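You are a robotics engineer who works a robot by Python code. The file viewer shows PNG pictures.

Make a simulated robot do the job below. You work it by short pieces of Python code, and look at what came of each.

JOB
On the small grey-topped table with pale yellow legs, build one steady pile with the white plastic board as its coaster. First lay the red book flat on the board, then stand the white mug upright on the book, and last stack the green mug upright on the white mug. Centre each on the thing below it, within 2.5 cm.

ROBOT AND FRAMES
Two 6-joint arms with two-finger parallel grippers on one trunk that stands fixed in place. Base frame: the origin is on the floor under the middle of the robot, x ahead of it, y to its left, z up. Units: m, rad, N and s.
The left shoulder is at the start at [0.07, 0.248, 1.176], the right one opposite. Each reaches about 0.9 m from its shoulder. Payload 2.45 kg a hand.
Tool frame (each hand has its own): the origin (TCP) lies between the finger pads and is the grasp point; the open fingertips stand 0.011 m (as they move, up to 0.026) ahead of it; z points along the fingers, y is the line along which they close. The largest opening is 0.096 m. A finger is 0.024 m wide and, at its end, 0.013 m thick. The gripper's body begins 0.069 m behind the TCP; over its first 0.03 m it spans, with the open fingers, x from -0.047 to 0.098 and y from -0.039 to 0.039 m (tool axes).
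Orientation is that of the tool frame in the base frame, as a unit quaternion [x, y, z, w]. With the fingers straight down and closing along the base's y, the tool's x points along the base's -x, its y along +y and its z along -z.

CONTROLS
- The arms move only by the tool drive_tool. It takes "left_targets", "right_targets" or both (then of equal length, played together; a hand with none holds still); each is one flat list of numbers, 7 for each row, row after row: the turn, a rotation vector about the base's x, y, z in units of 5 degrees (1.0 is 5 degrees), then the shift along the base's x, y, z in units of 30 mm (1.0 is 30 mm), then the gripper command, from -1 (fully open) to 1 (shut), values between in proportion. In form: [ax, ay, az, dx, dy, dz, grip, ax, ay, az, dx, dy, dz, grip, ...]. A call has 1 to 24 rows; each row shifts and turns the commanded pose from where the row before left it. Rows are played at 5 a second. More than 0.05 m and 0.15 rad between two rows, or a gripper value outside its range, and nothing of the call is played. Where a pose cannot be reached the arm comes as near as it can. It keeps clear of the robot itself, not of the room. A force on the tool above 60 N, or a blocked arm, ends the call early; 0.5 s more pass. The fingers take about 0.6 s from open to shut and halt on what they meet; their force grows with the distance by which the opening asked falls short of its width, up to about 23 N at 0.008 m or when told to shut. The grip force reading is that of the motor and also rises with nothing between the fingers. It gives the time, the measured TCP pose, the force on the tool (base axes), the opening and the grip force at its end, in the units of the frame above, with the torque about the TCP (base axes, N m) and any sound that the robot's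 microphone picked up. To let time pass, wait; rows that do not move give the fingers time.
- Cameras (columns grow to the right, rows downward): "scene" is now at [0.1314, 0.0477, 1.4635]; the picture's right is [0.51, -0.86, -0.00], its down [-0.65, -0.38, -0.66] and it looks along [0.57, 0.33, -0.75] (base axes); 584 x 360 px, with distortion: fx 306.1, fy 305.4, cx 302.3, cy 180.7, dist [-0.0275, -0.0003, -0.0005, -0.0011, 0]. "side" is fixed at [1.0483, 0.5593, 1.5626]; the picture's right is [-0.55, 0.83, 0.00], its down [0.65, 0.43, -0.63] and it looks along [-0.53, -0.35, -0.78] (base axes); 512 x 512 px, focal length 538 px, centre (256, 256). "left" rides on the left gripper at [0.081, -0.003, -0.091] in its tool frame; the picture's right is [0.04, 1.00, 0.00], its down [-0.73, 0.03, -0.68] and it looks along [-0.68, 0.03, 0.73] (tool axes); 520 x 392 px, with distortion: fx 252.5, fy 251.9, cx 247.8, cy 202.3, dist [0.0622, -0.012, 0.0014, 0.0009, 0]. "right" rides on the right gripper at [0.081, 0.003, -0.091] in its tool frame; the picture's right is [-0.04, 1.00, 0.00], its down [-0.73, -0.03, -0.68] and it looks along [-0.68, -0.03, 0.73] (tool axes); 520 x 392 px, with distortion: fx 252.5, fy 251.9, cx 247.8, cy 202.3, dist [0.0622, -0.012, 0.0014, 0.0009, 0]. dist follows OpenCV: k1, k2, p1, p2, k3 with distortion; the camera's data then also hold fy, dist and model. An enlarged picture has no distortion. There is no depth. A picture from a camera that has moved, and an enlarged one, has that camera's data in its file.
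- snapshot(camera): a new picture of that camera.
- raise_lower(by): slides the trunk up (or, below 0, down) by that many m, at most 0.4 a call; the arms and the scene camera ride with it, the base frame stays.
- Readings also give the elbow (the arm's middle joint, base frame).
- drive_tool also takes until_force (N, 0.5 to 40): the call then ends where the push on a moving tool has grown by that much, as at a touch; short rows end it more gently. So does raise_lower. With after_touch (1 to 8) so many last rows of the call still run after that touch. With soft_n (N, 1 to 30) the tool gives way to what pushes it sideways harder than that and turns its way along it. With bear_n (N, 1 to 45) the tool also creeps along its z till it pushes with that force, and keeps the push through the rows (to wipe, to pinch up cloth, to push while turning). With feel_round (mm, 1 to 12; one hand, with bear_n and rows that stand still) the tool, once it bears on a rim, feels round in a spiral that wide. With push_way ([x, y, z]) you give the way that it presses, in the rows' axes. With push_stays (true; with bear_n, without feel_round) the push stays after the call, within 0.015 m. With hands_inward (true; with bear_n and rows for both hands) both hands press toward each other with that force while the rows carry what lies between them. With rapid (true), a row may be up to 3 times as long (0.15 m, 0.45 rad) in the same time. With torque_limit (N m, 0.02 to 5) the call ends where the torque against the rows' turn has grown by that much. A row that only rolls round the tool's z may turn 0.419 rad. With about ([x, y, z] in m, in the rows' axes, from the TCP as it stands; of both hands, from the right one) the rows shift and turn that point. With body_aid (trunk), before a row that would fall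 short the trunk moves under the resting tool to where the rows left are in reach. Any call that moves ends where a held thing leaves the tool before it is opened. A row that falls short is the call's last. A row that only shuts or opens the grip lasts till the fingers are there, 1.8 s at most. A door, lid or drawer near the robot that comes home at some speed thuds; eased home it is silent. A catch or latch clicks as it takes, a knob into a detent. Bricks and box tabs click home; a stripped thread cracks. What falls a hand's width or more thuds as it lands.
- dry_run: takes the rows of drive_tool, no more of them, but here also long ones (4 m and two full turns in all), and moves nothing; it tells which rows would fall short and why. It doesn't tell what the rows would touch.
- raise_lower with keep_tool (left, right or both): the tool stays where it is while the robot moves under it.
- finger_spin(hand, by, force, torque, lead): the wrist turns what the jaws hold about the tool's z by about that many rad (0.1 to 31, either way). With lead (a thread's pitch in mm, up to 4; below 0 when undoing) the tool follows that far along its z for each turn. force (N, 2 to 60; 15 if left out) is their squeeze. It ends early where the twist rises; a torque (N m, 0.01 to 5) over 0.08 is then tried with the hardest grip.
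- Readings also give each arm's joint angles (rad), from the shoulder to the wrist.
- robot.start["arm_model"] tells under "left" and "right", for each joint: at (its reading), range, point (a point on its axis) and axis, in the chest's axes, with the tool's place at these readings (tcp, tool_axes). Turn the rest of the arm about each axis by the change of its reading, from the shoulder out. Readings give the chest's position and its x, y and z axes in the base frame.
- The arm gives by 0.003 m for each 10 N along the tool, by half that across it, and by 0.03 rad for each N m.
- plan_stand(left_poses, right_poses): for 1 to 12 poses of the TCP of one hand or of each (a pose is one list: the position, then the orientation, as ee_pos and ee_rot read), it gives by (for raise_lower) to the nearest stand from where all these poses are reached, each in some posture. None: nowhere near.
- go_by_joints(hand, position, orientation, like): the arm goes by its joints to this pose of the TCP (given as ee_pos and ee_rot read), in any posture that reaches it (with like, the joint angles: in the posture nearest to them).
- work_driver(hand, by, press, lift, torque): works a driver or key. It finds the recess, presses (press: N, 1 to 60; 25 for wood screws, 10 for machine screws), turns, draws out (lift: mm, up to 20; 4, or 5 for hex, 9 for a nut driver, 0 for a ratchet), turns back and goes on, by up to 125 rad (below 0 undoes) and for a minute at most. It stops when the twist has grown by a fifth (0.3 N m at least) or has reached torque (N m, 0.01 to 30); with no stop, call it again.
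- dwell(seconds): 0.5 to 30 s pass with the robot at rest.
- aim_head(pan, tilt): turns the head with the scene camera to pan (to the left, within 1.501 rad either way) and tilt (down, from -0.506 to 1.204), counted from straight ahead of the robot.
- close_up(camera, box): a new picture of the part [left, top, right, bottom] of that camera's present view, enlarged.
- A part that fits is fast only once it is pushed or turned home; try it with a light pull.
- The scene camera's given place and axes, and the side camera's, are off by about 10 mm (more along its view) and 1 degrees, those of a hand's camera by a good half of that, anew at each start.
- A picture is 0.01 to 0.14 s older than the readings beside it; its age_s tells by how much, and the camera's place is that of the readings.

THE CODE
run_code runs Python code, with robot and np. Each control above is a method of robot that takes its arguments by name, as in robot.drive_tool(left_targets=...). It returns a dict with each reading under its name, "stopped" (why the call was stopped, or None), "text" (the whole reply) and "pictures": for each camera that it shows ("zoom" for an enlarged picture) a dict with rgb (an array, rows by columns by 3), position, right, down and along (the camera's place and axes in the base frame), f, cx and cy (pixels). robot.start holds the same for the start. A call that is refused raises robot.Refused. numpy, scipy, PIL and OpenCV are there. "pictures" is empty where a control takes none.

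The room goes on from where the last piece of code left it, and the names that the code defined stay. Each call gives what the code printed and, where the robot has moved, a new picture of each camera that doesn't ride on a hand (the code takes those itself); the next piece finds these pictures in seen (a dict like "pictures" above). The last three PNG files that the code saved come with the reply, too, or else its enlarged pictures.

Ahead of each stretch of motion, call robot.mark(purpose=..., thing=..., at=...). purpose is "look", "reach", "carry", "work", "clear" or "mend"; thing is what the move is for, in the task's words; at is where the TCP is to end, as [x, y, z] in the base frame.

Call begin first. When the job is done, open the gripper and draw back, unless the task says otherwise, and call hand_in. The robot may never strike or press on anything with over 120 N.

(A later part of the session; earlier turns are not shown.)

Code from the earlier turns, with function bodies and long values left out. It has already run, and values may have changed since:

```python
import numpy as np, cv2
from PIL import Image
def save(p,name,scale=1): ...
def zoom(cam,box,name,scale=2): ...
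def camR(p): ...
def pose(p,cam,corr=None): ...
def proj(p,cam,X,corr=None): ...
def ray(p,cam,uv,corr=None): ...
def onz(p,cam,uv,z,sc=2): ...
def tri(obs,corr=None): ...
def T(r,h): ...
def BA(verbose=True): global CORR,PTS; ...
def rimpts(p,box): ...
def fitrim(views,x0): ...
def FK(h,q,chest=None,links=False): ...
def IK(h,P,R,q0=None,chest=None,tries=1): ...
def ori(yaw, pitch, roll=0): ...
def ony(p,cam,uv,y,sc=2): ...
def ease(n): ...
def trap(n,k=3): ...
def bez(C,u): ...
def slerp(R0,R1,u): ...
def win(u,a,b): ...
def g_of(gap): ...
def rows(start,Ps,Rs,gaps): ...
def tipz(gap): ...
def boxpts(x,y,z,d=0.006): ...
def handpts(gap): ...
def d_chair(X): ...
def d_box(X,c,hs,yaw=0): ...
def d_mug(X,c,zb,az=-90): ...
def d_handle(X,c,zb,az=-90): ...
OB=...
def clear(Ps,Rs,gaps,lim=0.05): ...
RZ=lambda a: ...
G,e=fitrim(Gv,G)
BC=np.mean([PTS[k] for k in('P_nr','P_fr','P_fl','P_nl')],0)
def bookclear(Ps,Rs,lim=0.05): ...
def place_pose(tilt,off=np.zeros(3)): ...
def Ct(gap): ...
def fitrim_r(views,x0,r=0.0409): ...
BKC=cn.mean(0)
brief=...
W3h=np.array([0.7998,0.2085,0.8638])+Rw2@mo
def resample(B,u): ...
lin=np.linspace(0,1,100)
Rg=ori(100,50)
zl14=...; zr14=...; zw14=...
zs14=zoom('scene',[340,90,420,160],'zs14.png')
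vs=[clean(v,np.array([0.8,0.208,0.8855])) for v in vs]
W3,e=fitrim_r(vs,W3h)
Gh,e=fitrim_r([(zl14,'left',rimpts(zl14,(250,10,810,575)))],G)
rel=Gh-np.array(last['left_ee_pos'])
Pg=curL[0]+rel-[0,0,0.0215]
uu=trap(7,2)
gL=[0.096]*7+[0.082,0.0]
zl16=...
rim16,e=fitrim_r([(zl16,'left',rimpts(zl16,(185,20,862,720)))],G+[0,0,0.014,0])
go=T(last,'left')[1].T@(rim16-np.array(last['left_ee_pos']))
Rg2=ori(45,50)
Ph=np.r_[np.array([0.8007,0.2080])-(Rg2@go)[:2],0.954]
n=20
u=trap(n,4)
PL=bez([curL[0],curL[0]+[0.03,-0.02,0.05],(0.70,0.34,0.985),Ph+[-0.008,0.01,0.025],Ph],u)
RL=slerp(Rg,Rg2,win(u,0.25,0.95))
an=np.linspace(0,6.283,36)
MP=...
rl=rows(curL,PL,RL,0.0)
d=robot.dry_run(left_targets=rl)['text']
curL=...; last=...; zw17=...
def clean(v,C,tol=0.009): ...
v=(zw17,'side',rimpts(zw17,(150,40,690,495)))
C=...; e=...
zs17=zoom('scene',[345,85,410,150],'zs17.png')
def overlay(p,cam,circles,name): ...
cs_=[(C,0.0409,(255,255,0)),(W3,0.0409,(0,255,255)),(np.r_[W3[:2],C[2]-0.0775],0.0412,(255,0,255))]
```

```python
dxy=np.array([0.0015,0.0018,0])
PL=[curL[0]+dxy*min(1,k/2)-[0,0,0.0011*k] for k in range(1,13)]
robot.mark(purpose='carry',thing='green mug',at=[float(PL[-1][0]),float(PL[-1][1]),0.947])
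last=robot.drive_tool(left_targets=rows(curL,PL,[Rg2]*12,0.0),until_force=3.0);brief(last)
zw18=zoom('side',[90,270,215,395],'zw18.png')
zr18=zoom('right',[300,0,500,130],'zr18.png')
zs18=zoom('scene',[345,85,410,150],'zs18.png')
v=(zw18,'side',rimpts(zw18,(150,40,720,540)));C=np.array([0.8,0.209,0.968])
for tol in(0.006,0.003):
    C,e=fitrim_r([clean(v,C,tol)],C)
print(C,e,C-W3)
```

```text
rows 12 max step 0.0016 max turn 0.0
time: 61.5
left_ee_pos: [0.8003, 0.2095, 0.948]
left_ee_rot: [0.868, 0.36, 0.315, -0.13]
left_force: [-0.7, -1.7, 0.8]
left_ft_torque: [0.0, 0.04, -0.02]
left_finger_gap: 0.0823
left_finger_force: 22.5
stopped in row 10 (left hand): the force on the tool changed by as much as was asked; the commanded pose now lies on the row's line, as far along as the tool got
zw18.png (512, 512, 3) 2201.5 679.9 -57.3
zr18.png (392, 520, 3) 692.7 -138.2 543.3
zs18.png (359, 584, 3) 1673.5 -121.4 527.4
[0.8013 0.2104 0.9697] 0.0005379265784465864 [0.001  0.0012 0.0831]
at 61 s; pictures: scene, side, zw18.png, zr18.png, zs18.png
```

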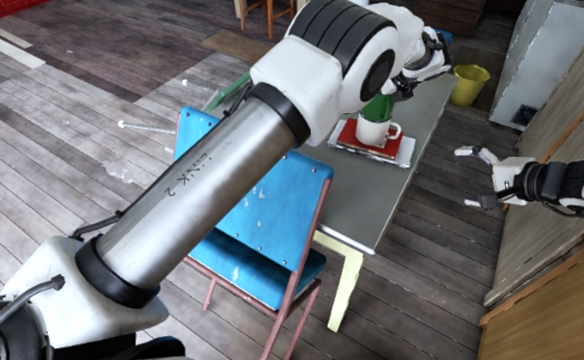

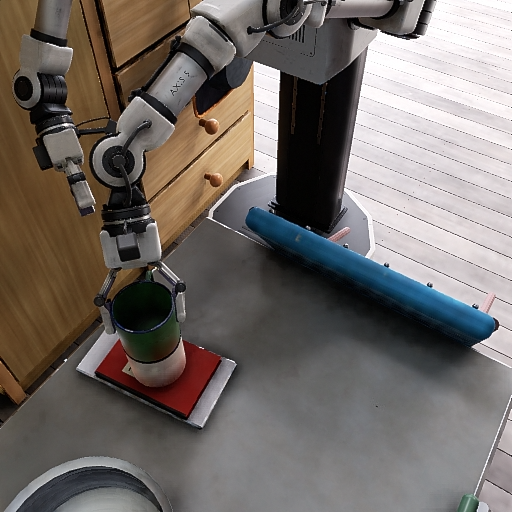

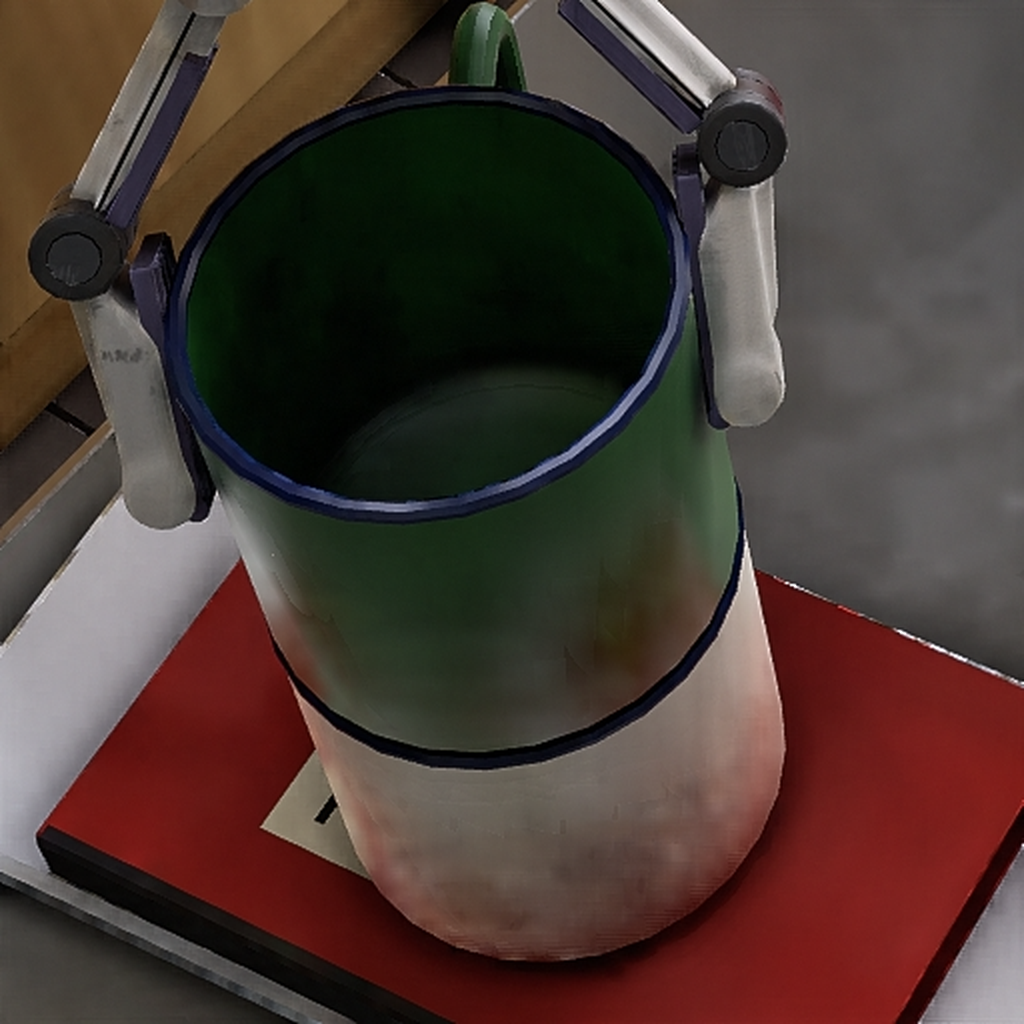

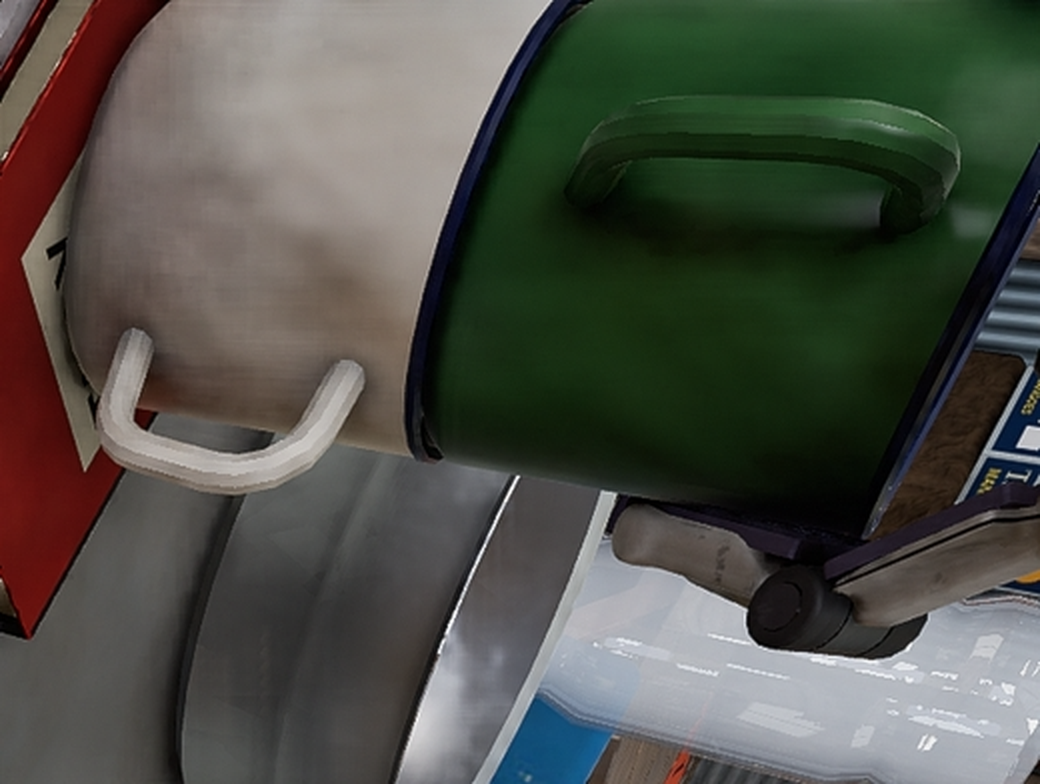

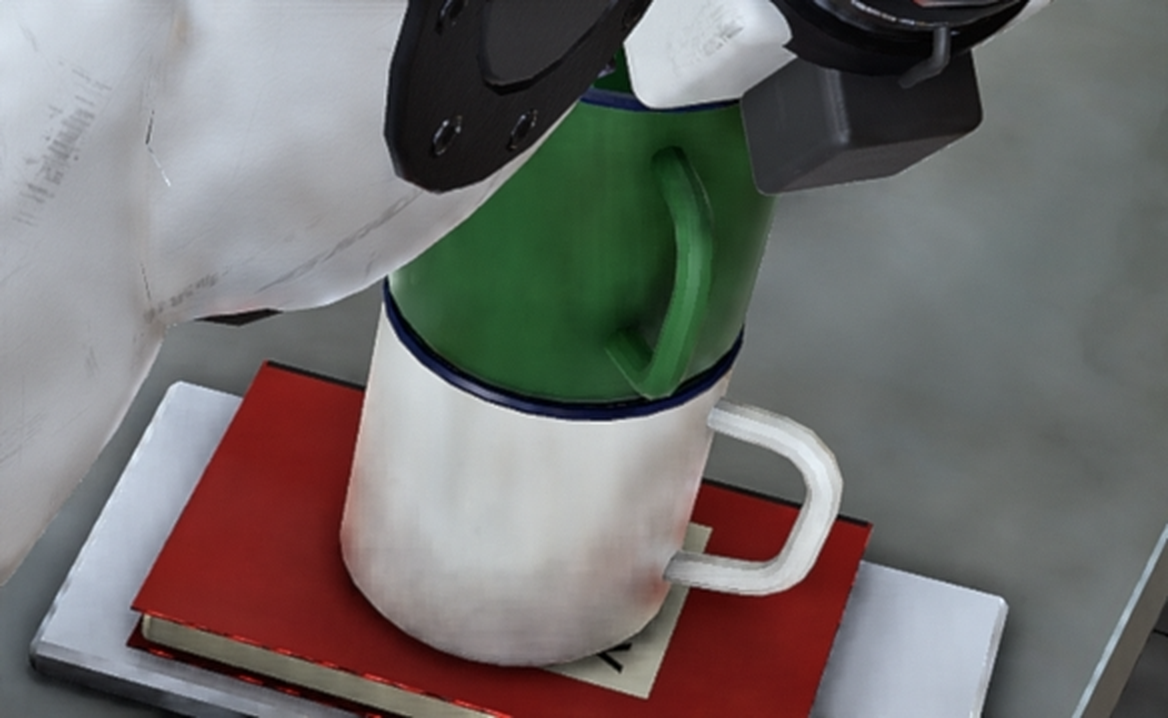

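```python
C18=C.copy()
p0=np.array([0.8003,0.2093,0.9478]);curL=(p0,Rg2)
Pend=np.array([0.68,0.25,1.07])
robot.mark(purpose='clear',thing='green mug',at=[float(x) for x in Pend])
last=robot.drive_tool(left_targets=rows(curL,[p0]*2,[Rg2]*2,[0.086,0.096]));brief(last)
zw19=zoom('side',[90,270,215,395],'zw19.png')
zr19=zoom('right',[300,0,500,130],'zr19.png')
zl19=zoom('left',[110,60,400,320],'zl19.png')
v=(zw19,'side',rimpts(zw19,(150,40,720,540)))
for tol in(0.006,0.003):
    C,e=fitrim_r([clean(v,C,tol)],C)
print(C,e,C-W3,C-C18)
```

```text
rows 2 max step 0.0 max turn 0.0
time: 62.4
left_ee_pos: [0.8001, 0.2096, 0.9478]
left_ee_rot: [0.87, 0.358, 0.315, -0.126]
left_force: [0.0, -0.3, 0.3]
left_mean force: [0.04, 0.11, -0.06]
left_ft_torque: [0.01, 0.01, -0.01]
left_finger_gap: 0.0956
left_finger_force: 0.0
zw19.png (512, 512, 3) 2201.5 679.9 -57.3
zr19.png (392, 520, 3) 692.7 -138.2 543.3
zl19.png (392, 520, 3) 385.3 249.7 214.1
[0.8008 0.2098 0.9686] 0.0005133912949665132 [0.0006 0.0006 0.082 ] [-0.0005 -0.0006 -0.0011]
at 62 s; pictures: scene, side, zw19.png, zr19.png, zl19.png
```

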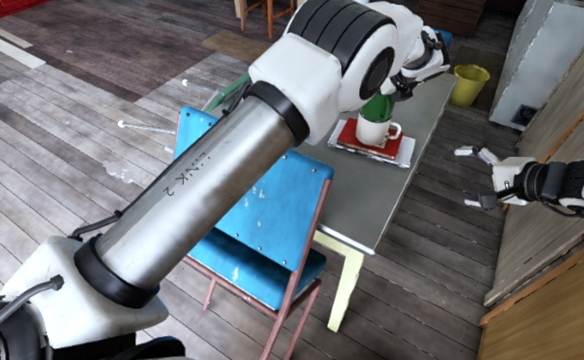

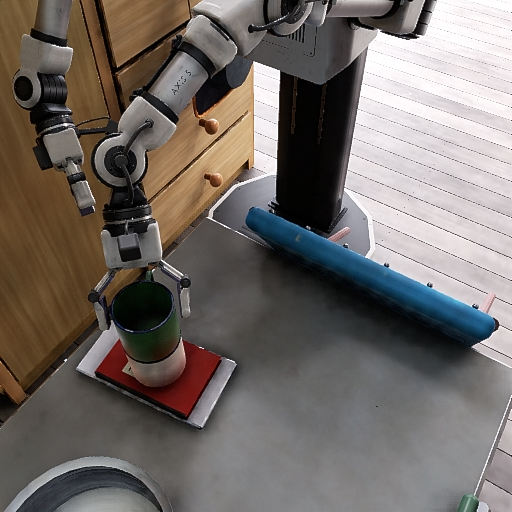

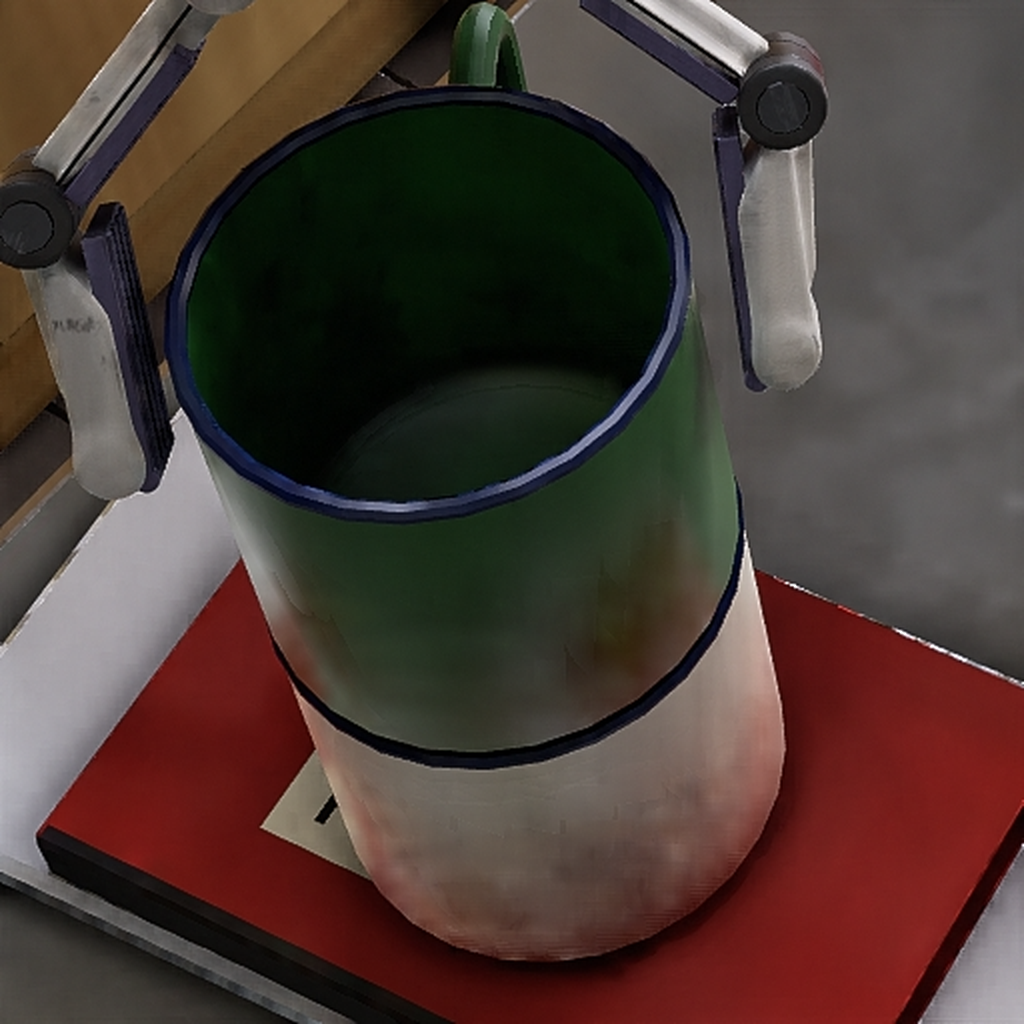

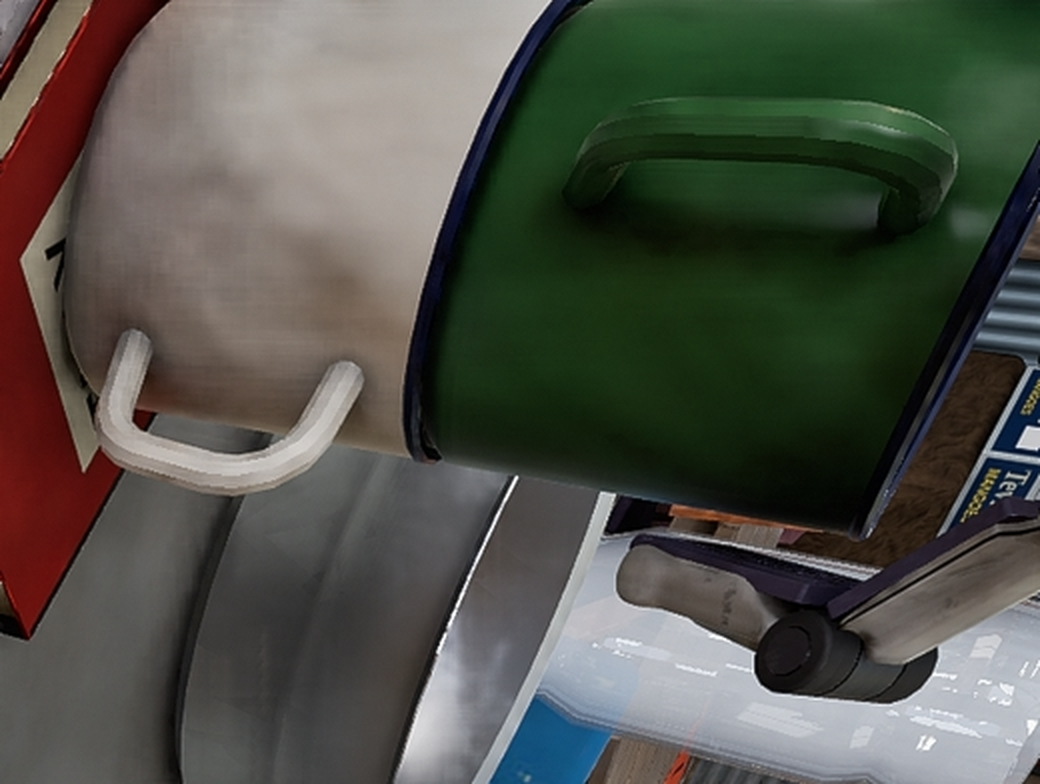

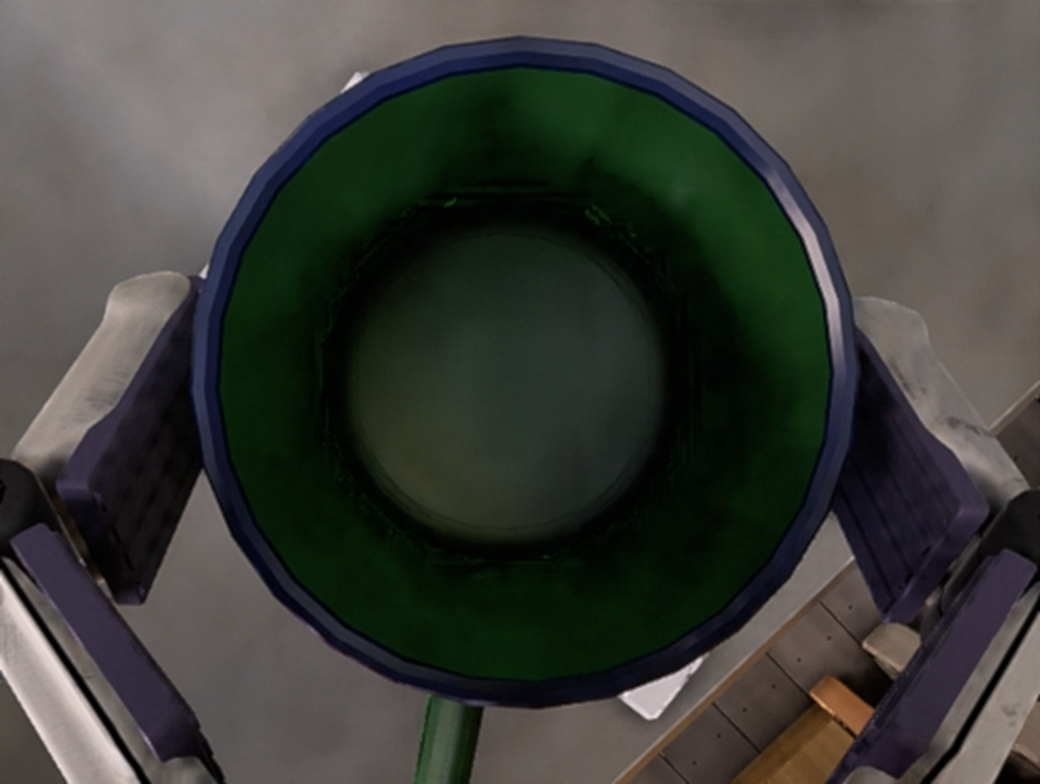

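```python
OB['green']=lambda X:d_mug(X,p0[:2],0.8872);OB['ghandle']=lambda X:d_handle(X,p0[:2],0.8872,-144)
Pend=np.array([0.68,0.27,1.06])
ex=-0.035*Rg2[:,2]+[0,0,0.022]
B=np.vstack([bez([p0,p0+ex],lin),bez([p0+ex,p0+2.1*ex,Pend],lin)])
n=12;u=trap(n,4)
PL=list(resample(B,u));RL=[Rg2]*n
clear(PL,RL,0.096)
rl=rows(curL,PL,RL,0.096)
d=robot.dry_run(left_targets=rl)['text'];print(d)
if 'every row' in d:
    robot.mark(purpose='clear',thing='green mug',at=[float(x) for x in Pend])
    last=robot.drive_tool(left_targets=rl);brief(last)
    last=robot.dwell(seconds=1.5);brief(last)
zw20=zoom('side',[90,270,215,395],'zw20.png')
v=(zw20,'side',rimpts(zw20,(150,40,720,540)))
for tol in(0.006,0.003):
    C,e=fitrim_r([clean(v,C,tol)],C)
print('green-white',C-W3,'white-book',W3[:2]-BKC[:2],'book-board',(BKC-BC)[:2])
za=zoom('side',[50,250,250,450],'za20.png')
zs20=zoom('scene',[315,70,440,180],'zs20.png')
```

```text
{'green': (0.0055, 'finger', 0), 'ghandle': (0.0234, 'body', 0), 'white': (0.0496, 'finger', 0)}
rows 12 max step 0.0265 max turn 0.0
every row is in reach
time: 65.6
left_ee_pos: [0.6785, 0.2704, 1.0587]
left_ee_rot: [0.869, 0.358, 0.317, -0.128]
left_force: [0.4, -0.5, -0.3]
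left_ft_torque: [0.02, -0.04, 0.0]
left_finger_gap: 0.0956
left_finger_force: 0.0
time: 67.1
left_ee_pos: [0.679, 0.2678, 1.0571]
left_ee_rot: [0.869, 0.358, 0.317, -0.129]
left_force: [0.4, -0.6, 0.5]
left_mean force: [0.02, -0.14, 0.1]
left_ft_torque: [0.03, 0.0, 0.03]
left_finger_gap: 0.0956
left_finger_force: 0.1
zw20.png (512, 512, 3) 2201.5 679.9 -57.3
green-white [0.0004 0.0005 0.0816] white-book [-0.0008  0.001 ] book-board [0.0011 0.0086]
za20.png (512, 512, 3) 1375.9 527.4 15.4
zs20.png (359, 584, 3) 988.3 46.7 361.5
at 67 s; pictures: scene, side, zw20.png, za20.png, zs20.png
```

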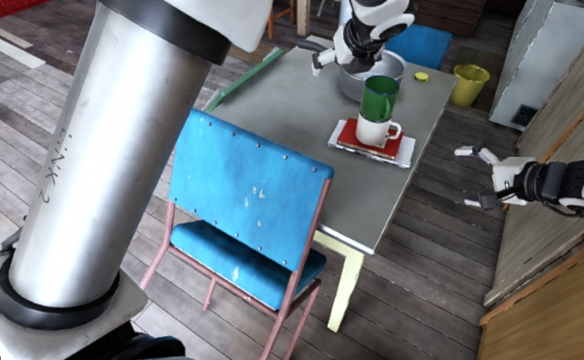

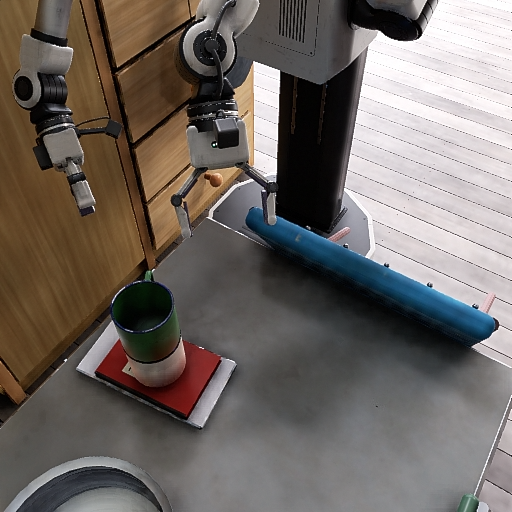

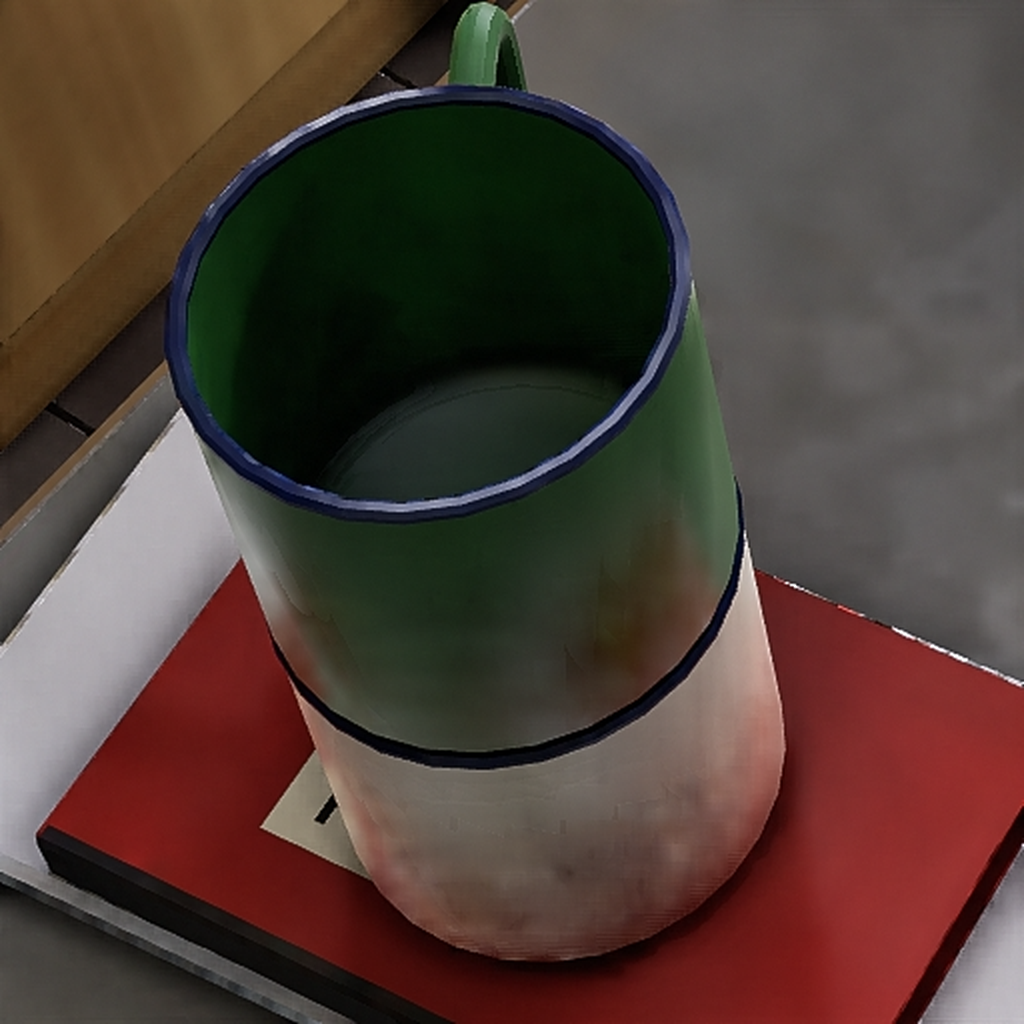

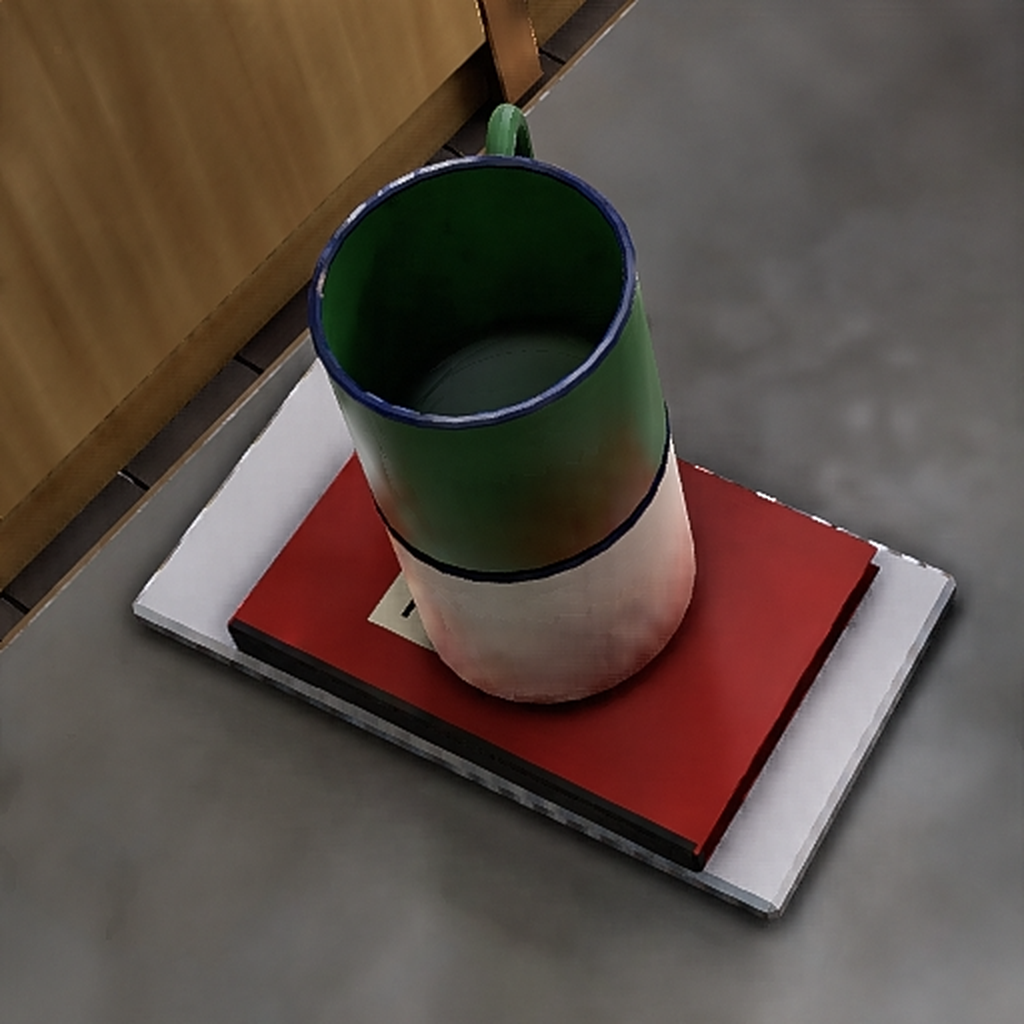

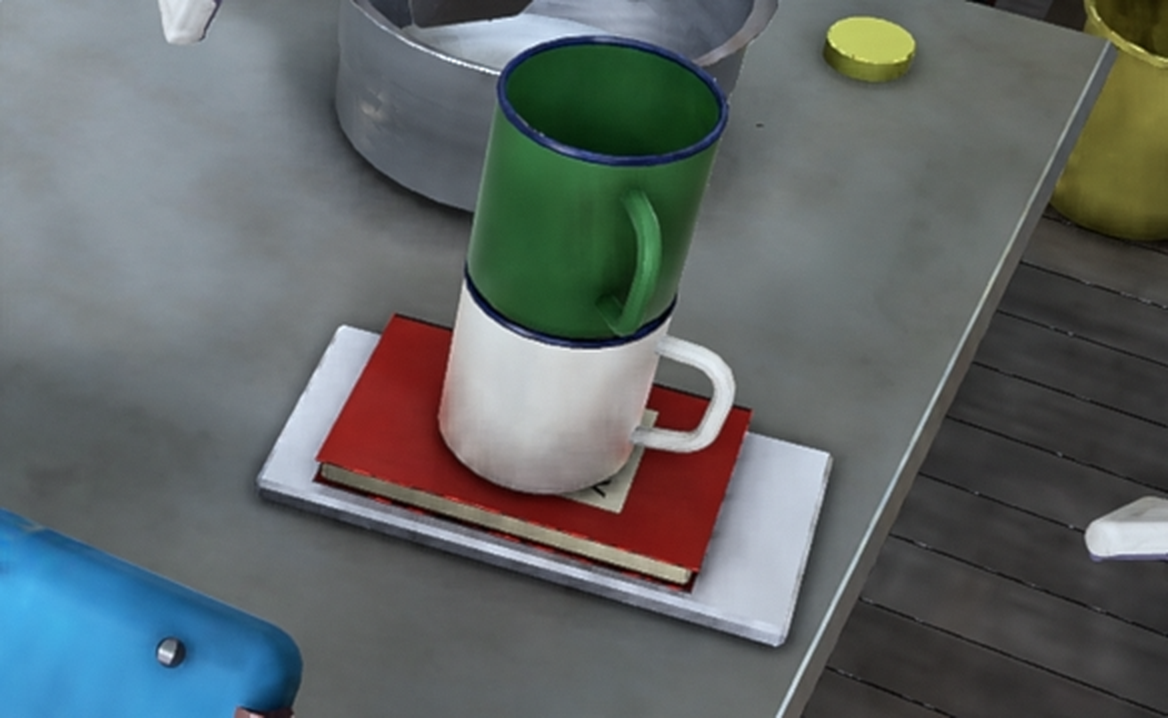

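Request:
hand_in()

```text
Handed in.
```

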